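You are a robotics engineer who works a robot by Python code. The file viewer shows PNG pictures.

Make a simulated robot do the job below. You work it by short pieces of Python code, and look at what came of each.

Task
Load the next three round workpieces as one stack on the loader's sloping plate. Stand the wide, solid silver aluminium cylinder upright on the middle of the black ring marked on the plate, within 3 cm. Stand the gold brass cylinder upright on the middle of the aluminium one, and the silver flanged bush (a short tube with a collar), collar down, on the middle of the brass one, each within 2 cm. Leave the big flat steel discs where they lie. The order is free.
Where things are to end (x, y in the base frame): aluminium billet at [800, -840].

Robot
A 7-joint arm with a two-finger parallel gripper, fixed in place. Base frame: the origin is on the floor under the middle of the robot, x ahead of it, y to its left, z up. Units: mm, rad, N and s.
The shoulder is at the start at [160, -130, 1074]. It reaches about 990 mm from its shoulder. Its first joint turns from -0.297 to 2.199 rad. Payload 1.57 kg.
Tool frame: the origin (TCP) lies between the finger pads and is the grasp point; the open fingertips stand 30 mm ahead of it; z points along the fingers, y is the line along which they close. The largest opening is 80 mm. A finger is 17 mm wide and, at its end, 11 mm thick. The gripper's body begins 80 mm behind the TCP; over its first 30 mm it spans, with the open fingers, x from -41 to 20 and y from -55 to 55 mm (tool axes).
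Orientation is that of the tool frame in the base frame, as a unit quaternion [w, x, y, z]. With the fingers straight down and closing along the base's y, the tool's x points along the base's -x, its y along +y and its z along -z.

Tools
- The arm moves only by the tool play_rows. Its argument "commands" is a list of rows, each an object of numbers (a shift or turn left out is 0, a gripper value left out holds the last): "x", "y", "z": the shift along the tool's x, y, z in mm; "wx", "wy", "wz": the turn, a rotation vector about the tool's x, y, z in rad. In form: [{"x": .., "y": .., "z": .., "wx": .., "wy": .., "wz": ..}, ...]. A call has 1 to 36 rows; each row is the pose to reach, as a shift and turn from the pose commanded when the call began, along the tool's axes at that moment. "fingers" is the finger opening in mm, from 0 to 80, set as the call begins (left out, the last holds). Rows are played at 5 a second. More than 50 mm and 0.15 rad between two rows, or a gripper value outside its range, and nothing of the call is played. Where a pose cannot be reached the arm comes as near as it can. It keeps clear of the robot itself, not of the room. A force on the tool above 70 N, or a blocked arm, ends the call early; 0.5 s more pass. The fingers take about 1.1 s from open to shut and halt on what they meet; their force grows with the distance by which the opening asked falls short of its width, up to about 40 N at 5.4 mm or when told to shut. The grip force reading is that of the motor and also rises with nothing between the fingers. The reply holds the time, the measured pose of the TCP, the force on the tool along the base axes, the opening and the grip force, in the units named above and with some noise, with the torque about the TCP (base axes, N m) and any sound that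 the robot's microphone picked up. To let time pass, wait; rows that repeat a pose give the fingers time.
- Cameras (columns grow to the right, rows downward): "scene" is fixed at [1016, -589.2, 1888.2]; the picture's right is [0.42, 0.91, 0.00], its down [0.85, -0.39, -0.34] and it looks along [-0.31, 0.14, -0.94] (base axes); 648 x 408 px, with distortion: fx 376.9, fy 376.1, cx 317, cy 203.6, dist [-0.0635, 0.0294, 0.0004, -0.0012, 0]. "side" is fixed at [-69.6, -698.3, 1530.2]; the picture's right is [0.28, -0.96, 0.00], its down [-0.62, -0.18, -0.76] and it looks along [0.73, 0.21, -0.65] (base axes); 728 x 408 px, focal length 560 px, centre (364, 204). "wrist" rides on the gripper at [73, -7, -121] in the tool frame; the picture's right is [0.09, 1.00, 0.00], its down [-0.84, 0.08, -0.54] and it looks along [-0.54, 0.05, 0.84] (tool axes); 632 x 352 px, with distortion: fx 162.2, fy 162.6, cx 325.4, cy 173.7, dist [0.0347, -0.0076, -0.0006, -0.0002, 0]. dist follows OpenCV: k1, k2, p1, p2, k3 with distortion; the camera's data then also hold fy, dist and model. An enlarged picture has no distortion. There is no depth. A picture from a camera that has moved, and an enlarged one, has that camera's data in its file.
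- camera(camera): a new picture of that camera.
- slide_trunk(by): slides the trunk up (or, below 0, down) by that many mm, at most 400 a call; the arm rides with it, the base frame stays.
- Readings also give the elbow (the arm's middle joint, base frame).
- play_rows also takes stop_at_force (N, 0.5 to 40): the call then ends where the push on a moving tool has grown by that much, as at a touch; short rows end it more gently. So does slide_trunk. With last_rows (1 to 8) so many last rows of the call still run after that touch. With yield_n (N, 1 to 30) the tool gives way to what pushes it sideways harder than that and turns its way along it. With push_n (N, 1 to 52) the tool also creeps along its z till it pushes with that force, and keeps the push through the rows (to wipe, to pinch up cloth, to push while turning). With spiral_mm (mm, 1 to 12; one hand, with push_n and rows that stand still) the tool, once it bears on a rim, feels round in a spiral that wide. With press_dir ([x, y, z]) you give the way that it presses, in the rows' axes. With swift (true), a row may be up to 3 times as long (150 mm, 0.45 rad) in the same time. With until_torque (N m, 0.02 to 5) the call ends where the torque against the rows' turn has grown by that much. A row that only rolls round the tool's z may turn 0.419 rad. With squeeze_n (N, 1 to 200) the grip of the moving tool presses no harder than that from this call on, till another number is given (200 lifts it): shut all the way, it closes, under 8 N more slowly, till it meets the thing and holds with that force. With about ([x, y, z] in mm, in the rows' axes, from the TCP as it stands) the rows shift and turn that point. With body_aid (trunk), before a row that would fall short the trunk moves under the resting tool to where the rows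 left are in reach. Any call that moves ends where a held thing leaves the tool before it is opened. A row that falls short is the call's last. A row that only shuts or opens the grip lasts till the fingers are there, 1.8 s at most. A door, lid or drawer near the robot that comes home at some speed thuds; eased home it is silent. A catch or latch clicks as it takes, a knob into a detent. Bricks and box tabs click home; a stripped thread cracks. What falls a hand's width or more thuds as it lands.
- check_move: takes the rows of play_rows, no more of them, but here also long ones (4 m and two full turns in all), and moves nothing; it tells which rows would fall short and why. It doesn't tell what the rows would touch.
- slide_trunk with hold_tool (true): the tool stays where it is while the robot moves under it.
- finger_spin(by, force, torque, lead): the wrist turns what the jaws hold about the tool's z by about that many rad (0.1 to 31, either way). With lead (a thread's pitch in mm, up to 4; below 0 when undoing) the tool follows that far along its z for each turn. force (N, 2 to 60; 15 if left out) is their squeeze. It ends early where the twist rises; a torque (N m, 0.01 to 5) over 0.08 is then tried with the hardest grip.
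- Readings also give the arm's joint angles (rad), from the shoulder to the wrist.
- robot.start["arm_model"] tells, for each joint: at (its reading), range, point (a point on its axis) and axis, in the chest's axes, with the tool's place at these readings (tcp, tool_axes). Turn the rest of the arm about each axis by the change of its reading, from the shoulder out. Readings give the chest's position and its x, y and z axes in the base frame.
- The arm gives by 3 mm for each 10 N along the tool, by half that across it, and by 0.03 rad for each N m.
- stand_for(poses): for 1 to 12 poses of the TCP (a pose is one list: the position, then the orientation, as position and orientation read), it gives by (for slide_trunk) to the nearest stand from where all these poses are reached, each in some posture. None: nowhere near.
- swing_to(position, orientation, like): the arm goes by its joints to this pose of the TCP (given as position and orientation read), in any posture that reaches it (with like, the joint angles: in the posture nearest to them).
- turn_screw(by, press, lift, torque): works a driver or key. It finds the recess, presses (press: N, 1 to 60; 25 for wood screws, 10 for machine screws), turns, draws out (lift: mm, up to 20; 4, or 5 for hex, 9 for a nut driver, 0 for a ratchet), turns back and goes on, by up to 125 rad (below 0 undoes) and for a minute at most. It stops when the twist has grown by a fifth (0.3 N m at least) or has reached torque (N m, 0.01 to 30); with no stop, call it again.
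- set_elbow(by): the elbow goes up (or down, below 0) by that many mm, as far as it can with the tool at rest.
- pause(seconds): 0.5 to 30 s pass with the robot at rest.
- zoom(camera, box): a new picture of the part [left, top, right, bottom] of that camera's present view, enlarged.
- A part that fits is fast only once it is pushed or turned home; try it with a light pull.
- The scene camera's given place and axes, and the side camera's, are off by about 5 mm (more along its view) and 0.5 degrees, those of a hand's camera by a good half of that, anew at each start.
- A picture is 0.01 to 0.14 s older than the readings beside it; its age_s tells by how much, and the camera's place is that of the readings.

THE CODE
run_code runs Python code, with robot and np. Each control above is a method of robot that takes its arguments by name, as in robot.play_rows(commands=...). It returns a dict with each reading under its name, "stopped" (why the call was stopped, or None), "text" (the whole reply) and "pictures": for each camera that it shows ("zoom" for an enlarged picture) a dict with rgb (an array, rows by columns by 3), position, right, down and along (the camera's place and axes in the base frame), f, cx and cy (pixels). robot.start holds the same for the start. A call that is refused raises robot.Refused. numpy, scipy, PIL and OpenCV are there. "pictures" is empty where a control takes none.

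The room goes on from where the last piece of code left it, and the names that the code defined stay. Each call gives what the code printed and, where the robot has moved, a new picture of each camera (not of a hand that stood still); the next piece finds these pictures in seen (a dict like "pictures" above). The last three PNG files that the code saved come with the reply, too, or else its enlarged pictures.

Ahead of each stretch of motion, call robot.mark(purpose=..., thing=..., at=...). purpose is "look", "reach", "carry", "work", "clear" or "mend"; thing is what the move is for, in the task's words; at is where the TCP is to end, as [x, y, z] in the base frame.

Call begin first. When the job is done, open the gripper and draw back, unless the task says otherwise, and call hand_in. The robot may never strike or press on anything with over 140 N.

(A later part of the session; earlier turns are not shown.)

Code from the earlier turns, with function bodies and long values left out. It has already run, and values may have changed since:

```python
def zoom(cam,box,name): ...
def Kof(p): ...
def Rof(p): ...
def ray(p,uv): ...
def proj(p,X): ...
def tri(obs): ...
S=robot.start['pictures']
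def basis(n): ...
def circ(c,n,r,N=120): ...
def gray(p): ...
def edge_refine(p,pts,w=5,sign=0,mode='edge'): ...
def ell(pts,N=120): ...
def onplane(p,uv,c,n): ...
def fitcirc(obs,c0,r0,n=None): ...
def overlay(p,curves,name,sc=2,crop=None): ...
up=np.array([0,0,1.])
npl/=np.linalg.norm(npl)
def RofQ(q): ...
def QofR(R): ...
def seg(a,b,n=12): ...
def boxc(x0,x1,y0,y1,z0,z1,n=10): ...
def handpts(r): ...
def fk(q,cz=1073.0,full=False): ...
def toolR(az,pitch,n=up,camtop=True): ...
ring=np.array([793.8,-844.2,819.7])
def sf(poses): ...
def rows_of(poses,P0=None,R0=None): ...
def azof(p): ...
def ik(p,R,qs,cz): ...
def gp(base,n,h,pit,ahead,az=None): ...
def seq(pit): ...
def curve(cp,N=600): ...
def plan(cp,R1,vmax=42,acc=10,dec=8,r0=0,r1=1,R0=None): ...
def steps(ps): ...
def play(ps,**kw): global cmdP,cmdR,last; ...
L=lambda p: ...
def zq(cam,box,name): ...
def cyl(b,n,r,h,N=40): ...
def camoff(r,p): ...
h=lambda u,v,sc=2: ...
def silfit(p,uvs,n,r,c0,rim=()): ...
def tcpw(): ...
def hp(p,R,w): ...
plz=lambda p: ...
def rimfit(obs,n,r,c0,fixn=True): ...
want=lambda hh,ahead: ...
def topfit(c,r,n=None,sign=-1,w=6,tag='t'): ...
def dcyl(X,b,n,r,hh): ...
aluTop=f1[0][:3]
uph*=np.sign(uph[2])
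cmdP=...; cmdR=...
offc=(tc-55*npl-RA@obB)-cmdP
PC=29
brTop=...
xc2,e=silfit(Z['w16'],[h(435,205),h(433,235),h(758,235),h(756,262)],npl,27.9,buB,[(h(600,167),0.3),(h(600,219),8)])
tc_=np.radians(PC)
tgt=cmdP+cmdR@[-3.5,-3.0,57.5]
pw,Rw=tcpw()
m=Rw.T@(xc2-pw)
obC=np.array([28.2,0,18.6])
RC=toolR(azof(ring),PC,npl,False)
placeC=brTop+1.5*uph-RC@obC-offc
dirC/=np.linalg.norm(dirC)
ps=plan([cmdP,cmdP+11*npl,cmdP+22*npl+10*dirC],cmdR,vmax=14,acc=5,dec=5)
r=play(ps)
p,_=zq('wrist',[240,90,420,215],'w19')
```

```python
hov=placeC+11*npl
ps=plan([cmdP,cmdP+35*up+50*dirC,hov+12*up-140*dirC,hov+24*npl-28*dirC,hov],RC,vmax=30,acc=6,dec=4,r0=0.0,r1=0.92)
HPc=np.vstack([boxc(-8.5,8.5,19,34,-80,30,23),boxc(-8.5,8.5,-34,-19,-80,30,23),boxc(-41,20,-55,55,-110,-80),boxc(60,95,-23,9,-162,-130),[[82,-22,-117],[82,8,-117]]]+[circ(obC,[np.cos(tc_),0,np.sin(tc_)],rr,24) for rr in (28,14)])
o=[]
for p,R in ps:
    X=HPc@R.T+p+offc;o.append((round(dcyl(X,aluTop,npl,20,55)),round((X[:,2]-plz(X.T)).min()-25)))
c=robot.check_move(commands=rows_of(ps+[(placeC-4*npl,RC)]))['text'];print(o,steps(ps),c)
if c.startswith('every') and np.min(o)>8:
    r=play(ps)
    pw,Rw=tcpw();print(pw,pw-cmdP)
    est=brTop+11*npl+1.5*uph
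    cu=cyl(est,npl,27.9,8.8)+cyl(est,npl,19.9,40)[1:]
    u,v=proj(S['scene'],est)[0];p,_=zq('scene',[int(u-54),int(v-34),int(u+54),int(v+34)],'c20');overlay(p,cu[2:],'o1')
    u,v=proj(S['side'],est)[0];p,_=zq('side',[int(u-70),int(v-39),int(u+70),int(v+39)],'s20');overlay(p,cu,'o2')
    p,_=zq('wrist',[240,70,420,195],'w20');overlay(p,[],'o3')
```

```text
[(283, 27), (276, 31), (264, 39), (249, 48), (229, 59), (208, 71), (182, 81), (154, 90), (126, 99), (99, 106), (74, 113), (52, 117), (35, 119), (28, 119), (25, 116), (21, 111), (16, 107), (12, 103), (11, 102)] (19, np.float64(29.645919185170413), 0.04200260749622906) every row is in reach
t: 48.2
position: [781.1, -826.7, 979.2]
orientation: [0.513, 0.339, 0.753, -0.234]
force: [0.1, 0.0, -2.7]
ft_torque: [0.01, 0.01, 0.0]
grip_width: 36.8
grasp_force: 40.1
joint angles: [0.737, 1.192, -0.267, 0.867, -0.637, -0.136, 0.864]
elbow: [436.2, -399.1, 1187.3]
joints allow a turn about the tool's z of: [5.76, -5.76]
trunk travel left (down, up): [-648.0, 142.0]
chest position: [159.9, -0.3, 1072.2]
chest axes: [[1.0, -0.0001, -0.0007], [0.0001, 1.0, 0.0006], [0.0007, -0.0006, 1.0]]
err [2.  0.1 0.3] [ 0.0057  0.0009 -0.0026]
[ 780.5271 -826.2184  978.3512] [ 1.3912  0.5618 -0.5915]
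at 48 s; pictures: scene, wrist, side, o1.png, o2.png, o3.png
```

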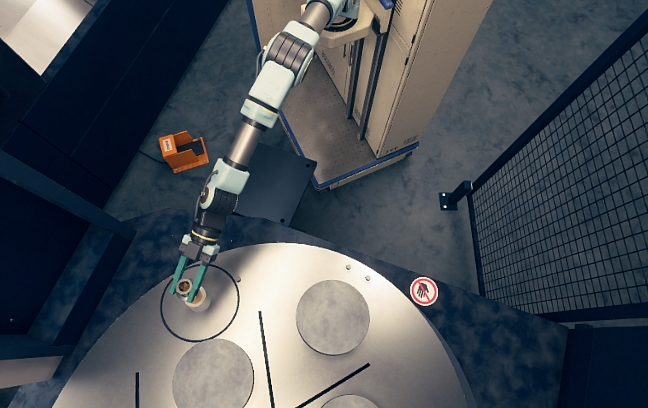

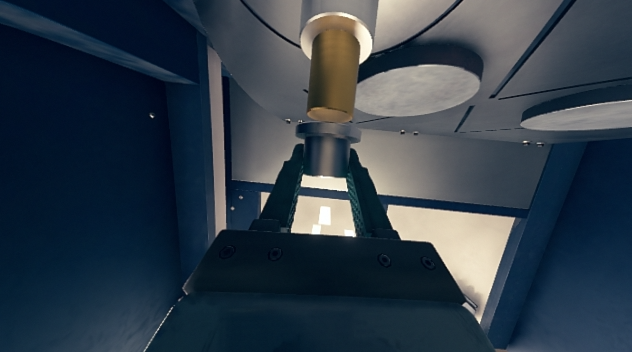

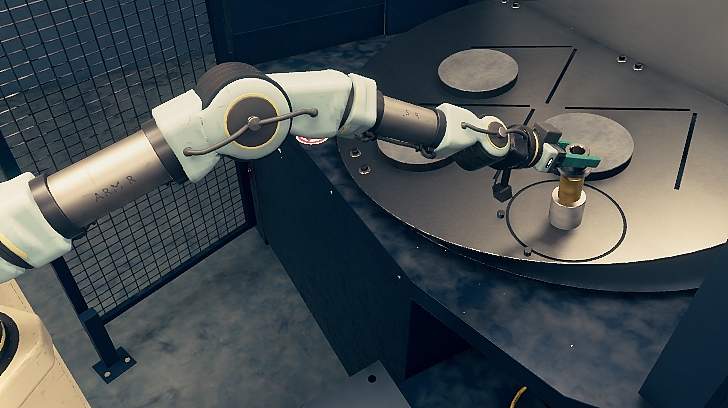

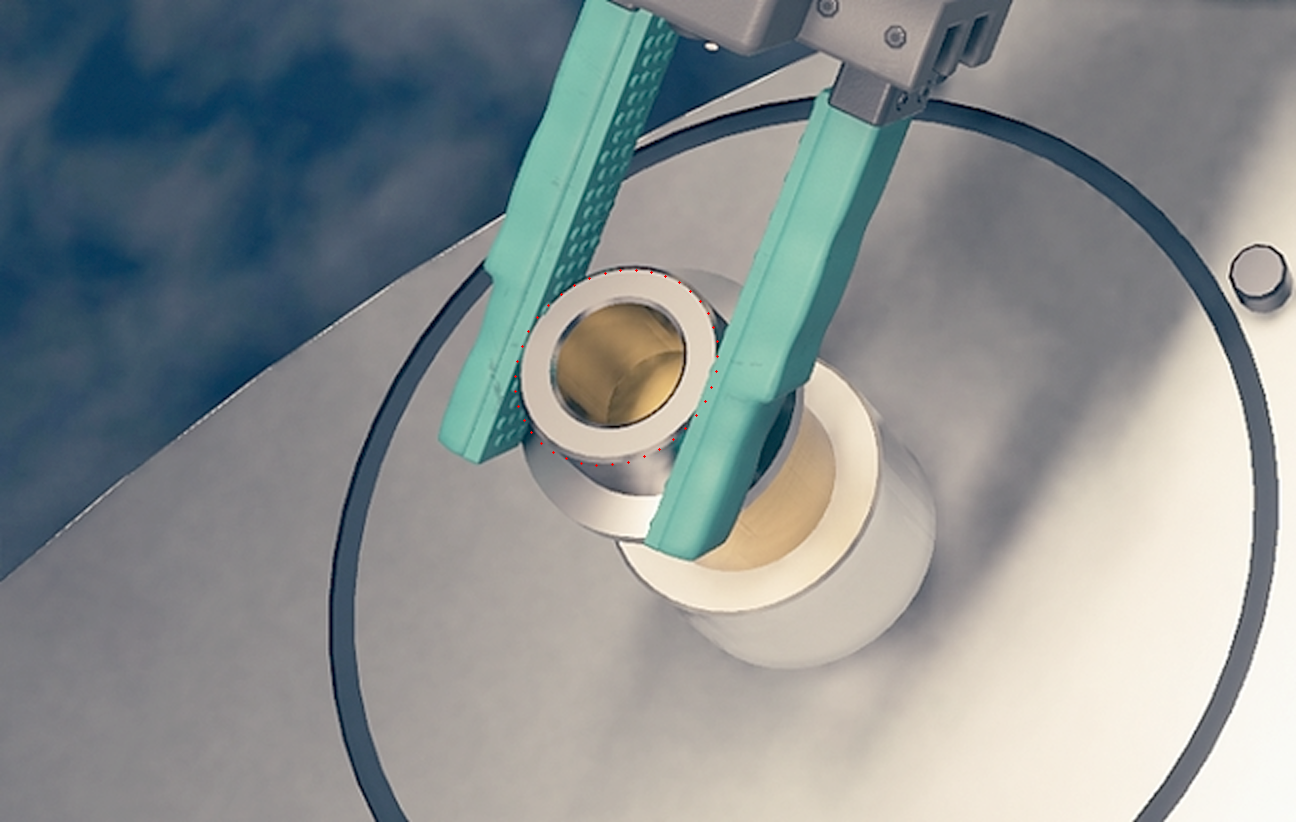

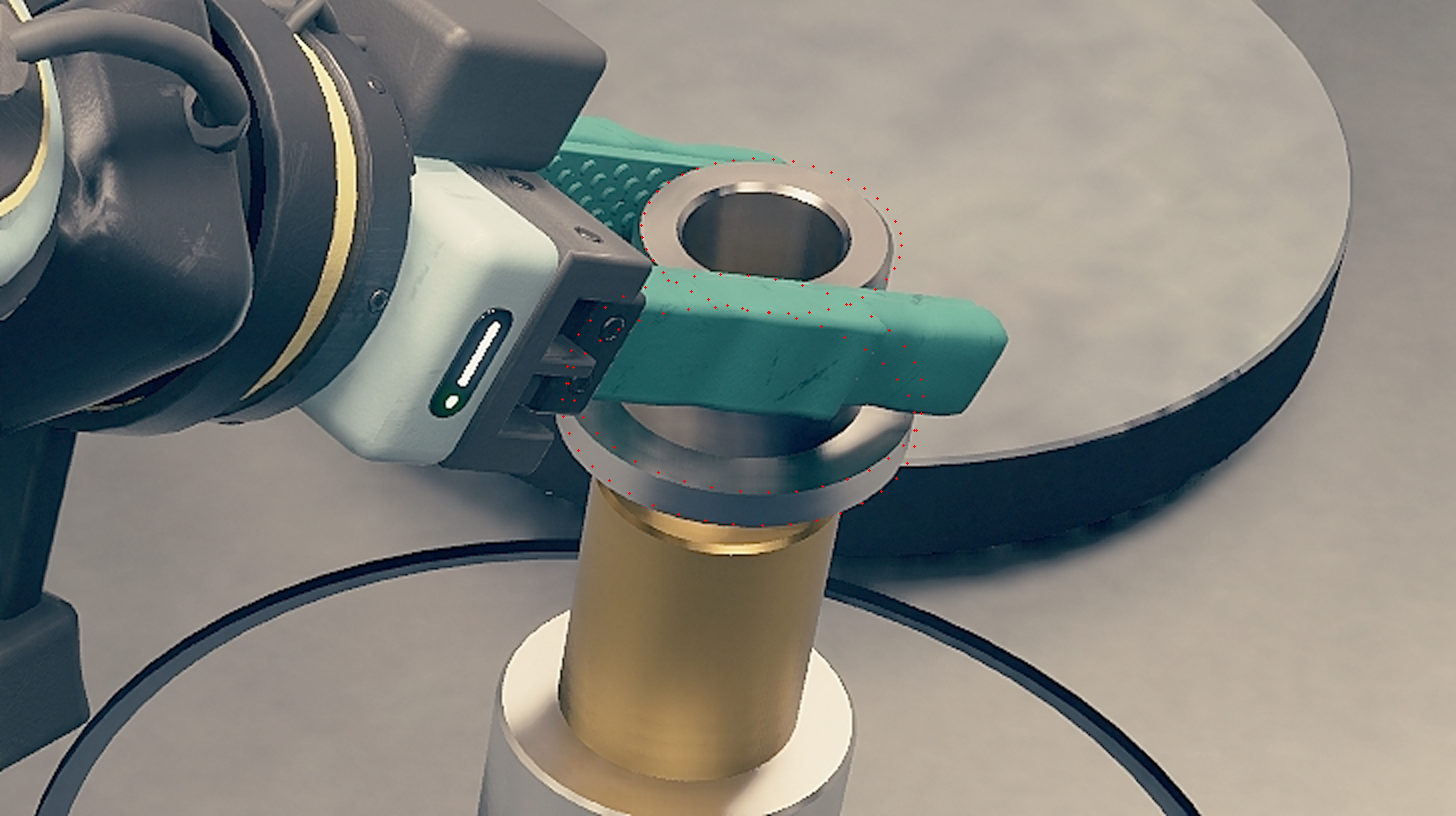

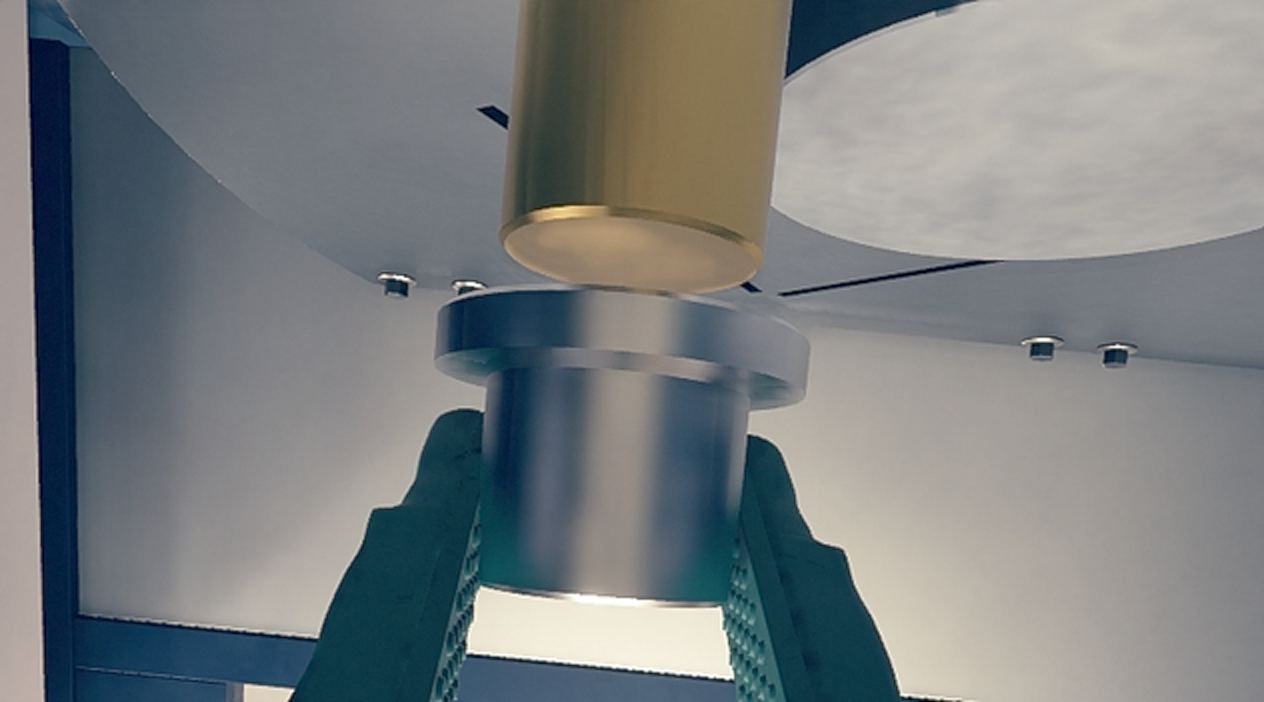

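```python
corr=0.8*uph;h0=cmdP.copy();m0=np.array(last['position'])
ks=(3,6,8,9.5,10.5,11.5,12.5,13.5,14.5,15.5)
r=play([(h0-k*npl+corr*min(1,k/6),RC) for k in ks],stop_at_force=3.5)
went=(m0-np.array(r['position']))@npl;print('went',went)
if r['stopped']: cmdP=h0+corr-went*npl;cmdR=RC
est=brTop
cu=cyl(est,npl,27.9,8.8)+cyl(est,npl,19.9,40)[1:]
u,v=proj(S['side'],est)[0];p,_=zq('side',[int(u-70),int(v-39),int(u+70),int(v+39)],'s21');overlay(p,cu,'o2')
p,_=zq('wrist',[240,70,420,195],'w21');overlay(p,[],'o3')
```

```text
t: 50.4
position: [782.4, -827.0, 968.0]
orientation: [0.513, 0.338, 0.754, -0.232]
force: [-0.1, 0.4, -1.4]
ft_torque: [0.02, -0.01, -0.01]
grip_width: 36.8
grasp_force: 40.0
joint angles: [0.733, 1.215, -0.279, 0.852, -0.62, -0.143, 0.86]
elbow: [442.2, -402.2, 1176.8]
joints allow a turn about the tool's z of: [5.76, -5.76]
trunk travel left (down, up): [-648.0, 142.0]
chest position: [159.9, -0.2, 1072.2]
chest axes: [[1.0, 0.0, -0.0007], [0.0, 1.0, 0.0006], [0.0007, -0.0006, 1.0]]
stopped in row 8: the force on the tool changed by as much as was asked; the commanded pose now lies on the row's line, as far along as the tool got
STOPPED stopped in row 8: the force on the tool changed by as much as was asked; the commanded pose now lies on the row's line, as far along as the tool got
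err [1.4 1.9 4.3] [ 0.0012  0.0028 -0.0027]
went 11.244617681146027
at 50 s; pictures: scene, wrist, side, o2.png, o3.png
```

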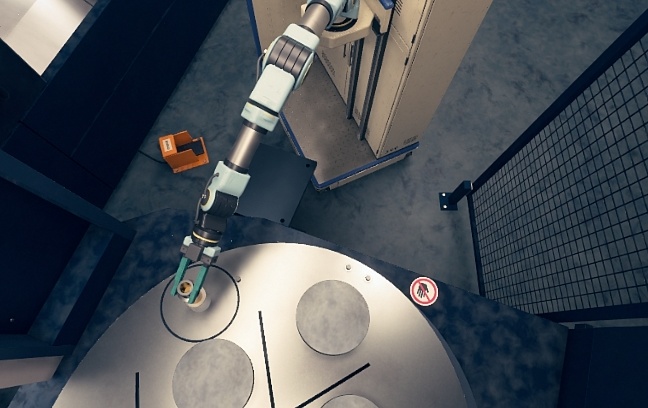

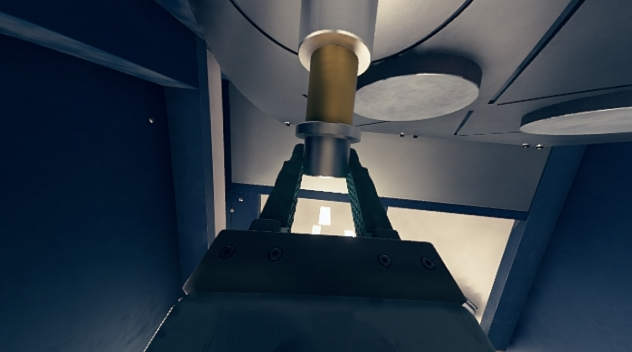

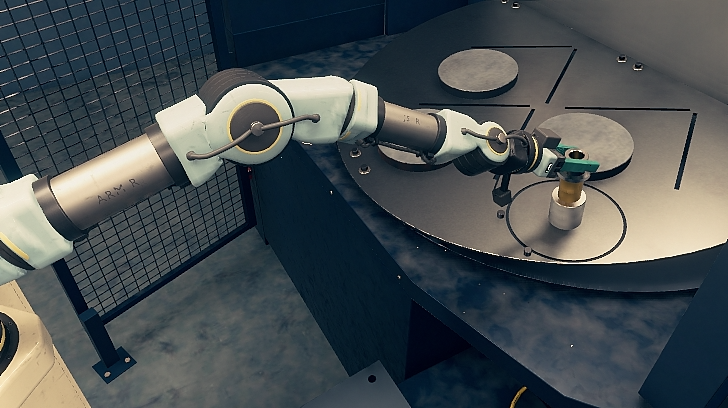

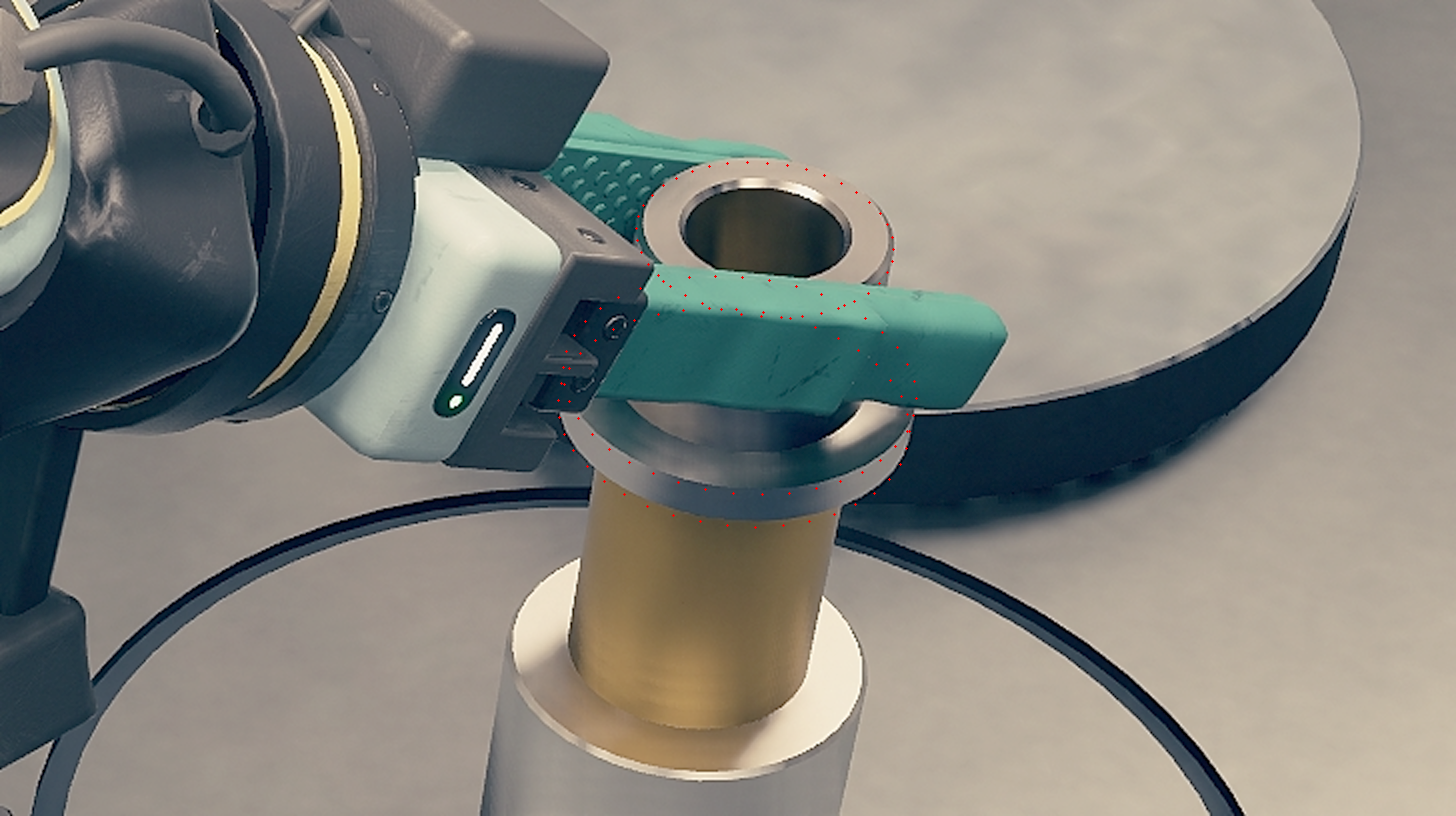

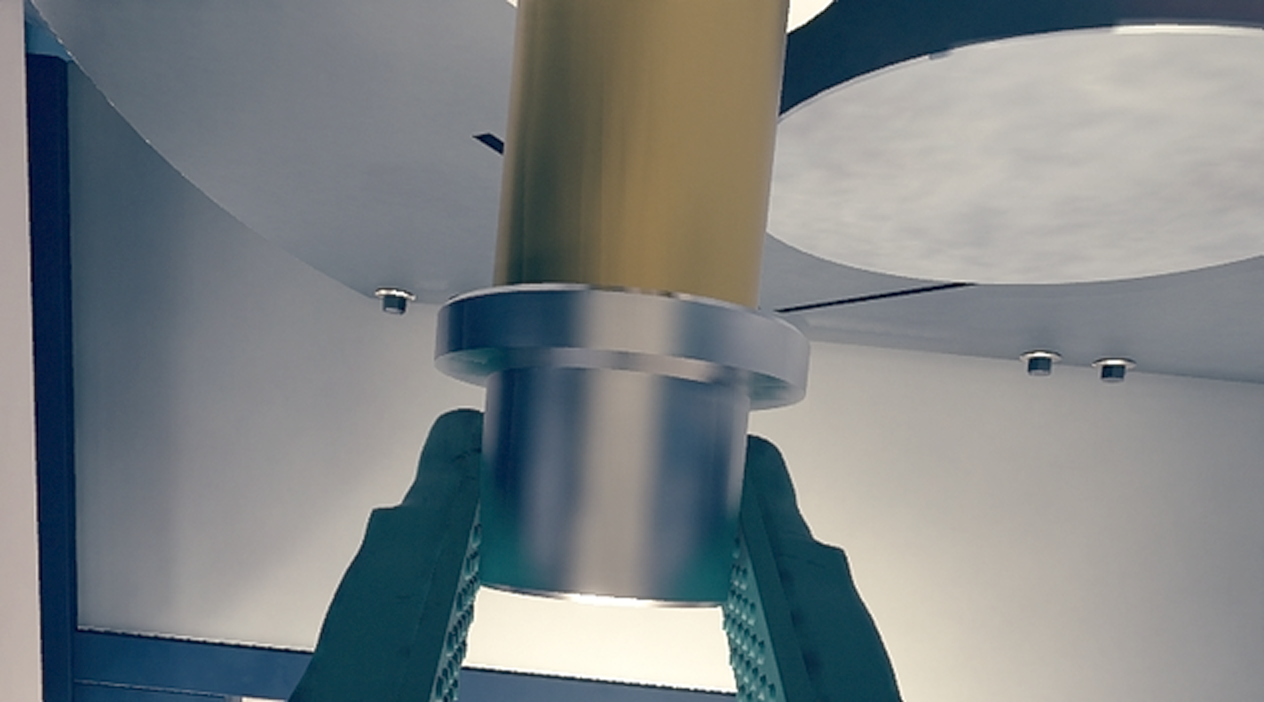

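```python
end=cmdP-150*RC[:,2]+15*up
ps=plan([cmdP,cmdP-60*RC[:,2],end],RC,vmax=35,acc=7,dec=8)
c=robot.check_move(commands=rows_of(ps))['text'];print(steps(ps),c)
robot.mark(purpose='clear',thing='flanged bush',at=L(end))
r=play([(cmdP,cmdR)],fingers=80)
assert r['grip_width']>76 and c.startswith('every')
r=play(ps)
cu=cyl(brTop,npl,27.9,8.8)[:1]+cyl(brTop,npl,19.9,40)[1:]+cyl(aluTop,npl,20,55)[:1]+cyl(ring,npl,30,59.4)
u,v=proj(S['scene'],aluTop)[0];p,_=zq('scene',[int(u-70),int(v-44),int(u+70),int(v+50)],'c22');overlay(p,cu,'o1')
u,v=proj(S['side'],aluTop)[0];p,_=zq('side',[int(u-100),int(v-52),int(u+100),int(v+72)],'s22');overlay(p,cu,'o2')
p,_=zq('wrist',[250,25,410,150],'w22');overlay(p,[],'o3')
```

```text
(10, np.float64(29.242961061363378), 0.0) every row is in reach
t: 51.3
position: [781.9, -827.3, 967.9]
orientation: [0.514, 0.337, 0.754, -0.231]
force: [-0.2, -0.5, -0.7]
mean force: [0.04, 0.15, -0.18]
ft_torque: [-0.02, -0.01, 0.01]
grip_width: 79.9
grasp_force: 0.1
joint angles: [0.735, 1.215, -0.278, 0.852, -0.621, -0.143, 0.86]
elbow: [442.2, -402.2, 1176.8]
joints allow a turn about the tool's z of: [5.76, -5.76]
trunk travel left (down, up): [-648.0, 142.0]
chest position: [159.8, -0.2, 1072.2]
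chest axes: [[1.0, 0.0, -0.0006], [0.0, 1.0, 0.0005], [0.0006, -0.0005, 1.0]]
err [ 1.2  1.2 -0. ] [-0.002   0.0015 -0.0027]
t: 53.6
position: [689.4, -723.1, 1037.0]
orientation: [0.513, 0.338, 0.754, -0.232]
force: [-0.7, 0.8, -0.3]
ft_torque: [0.0, -0.01, -0.02]
grip_width: 79.9
grasp_force: 0.0
joint angles: [0.475, 0.819, -0.555, 1.599, -0.386, -0.456, 0.707]
elbow: [432.7, -291.0, 1323.0]
joints allow a turn about the tool's z of: [5.411, -4.887]
trunk travel left (down, up): [-648.0, 142.0]
chest position: [159.8, 0.0, 1072.2]
chest axes: [[1.0, 0.0, -0.0005], [0.0, 1.0, 0.0003], [0.0005, -0.0003, 1.0]]
err [ 1.5  0.9 -0.4] [ 0.0012  0.0028 -0.0027]
at 54 s; pictures: scene, wrist, side, o1.png, o2.png, o3.png
```

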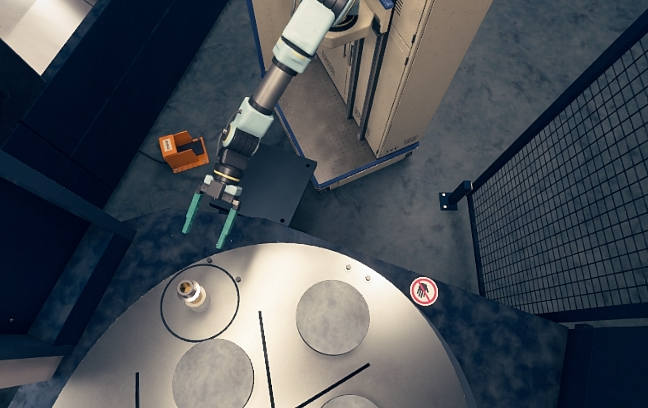

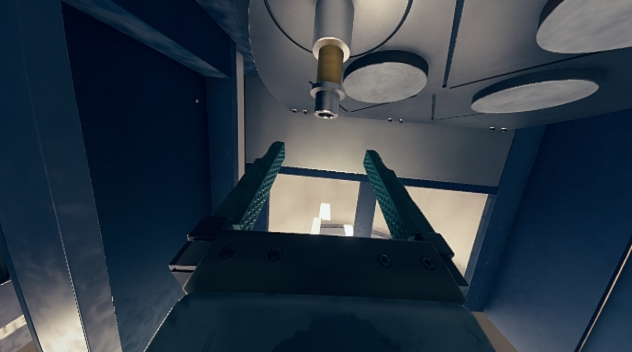

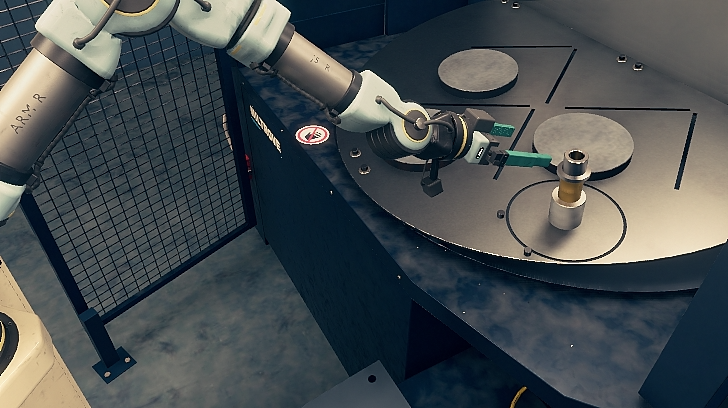

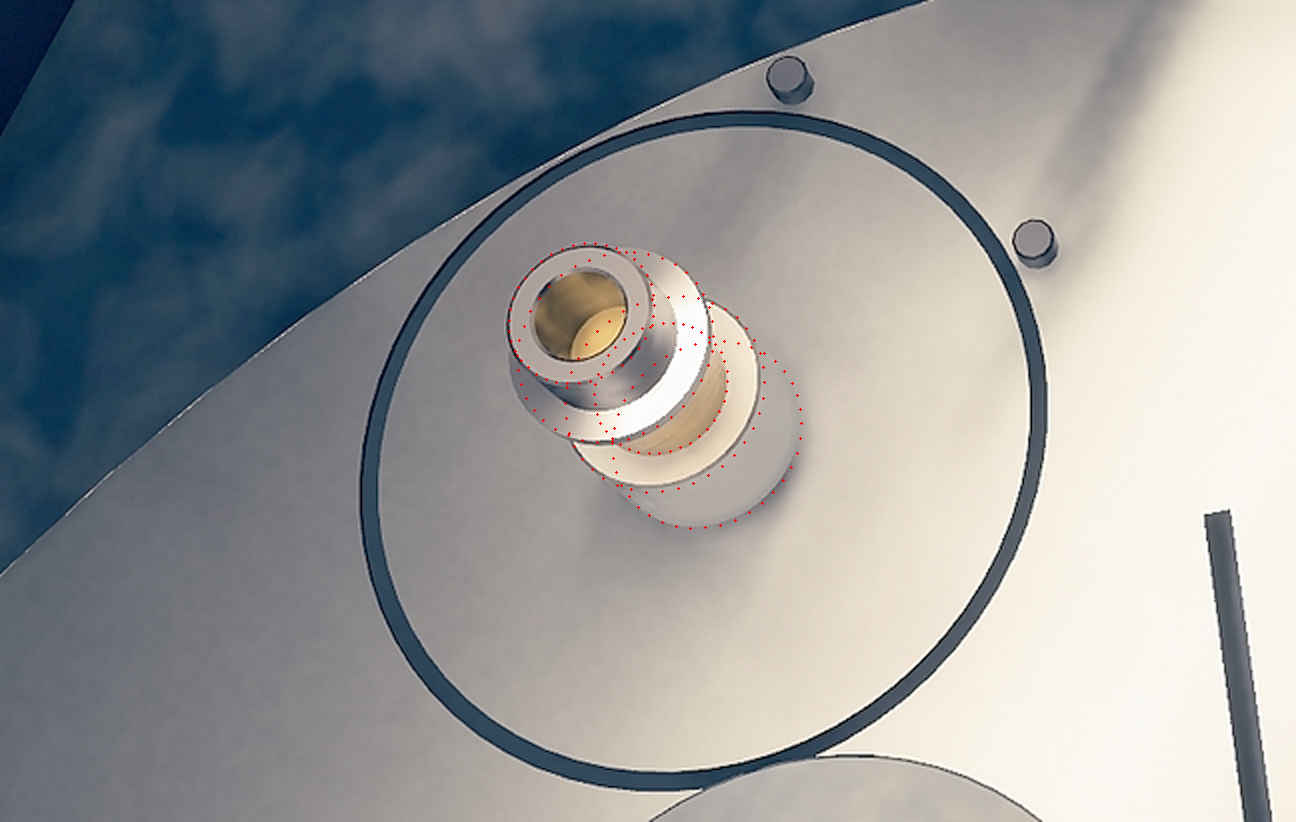

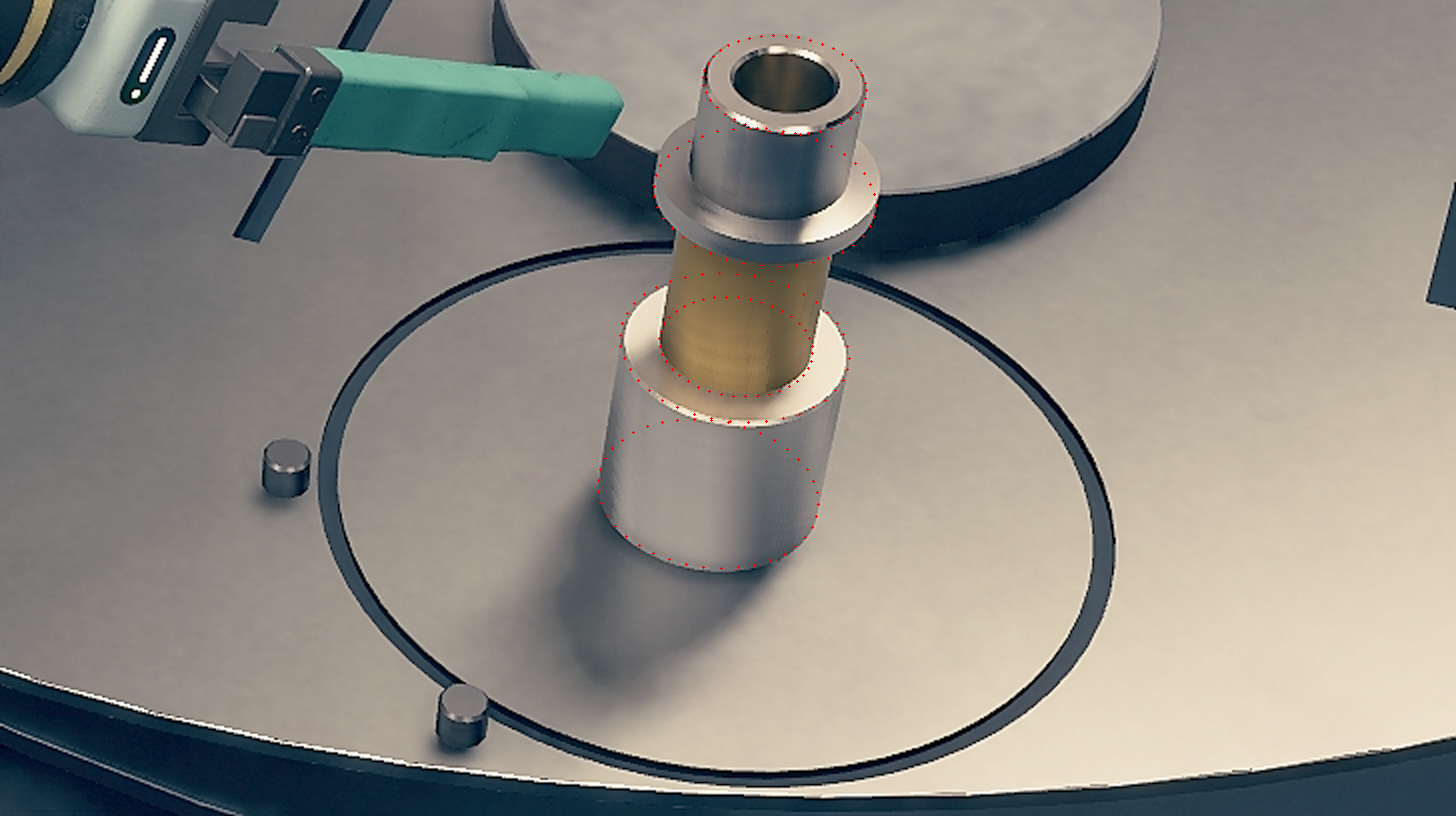

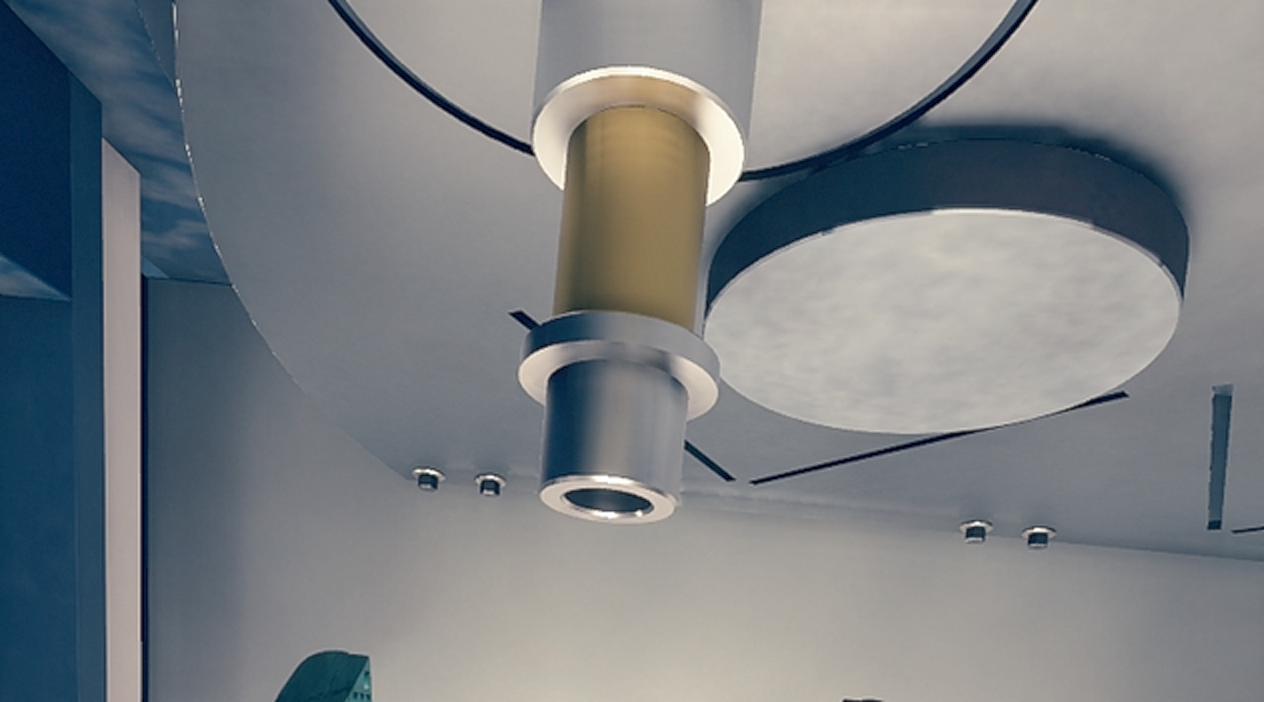

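Request:
hand_in()

```text
Handed in.
```

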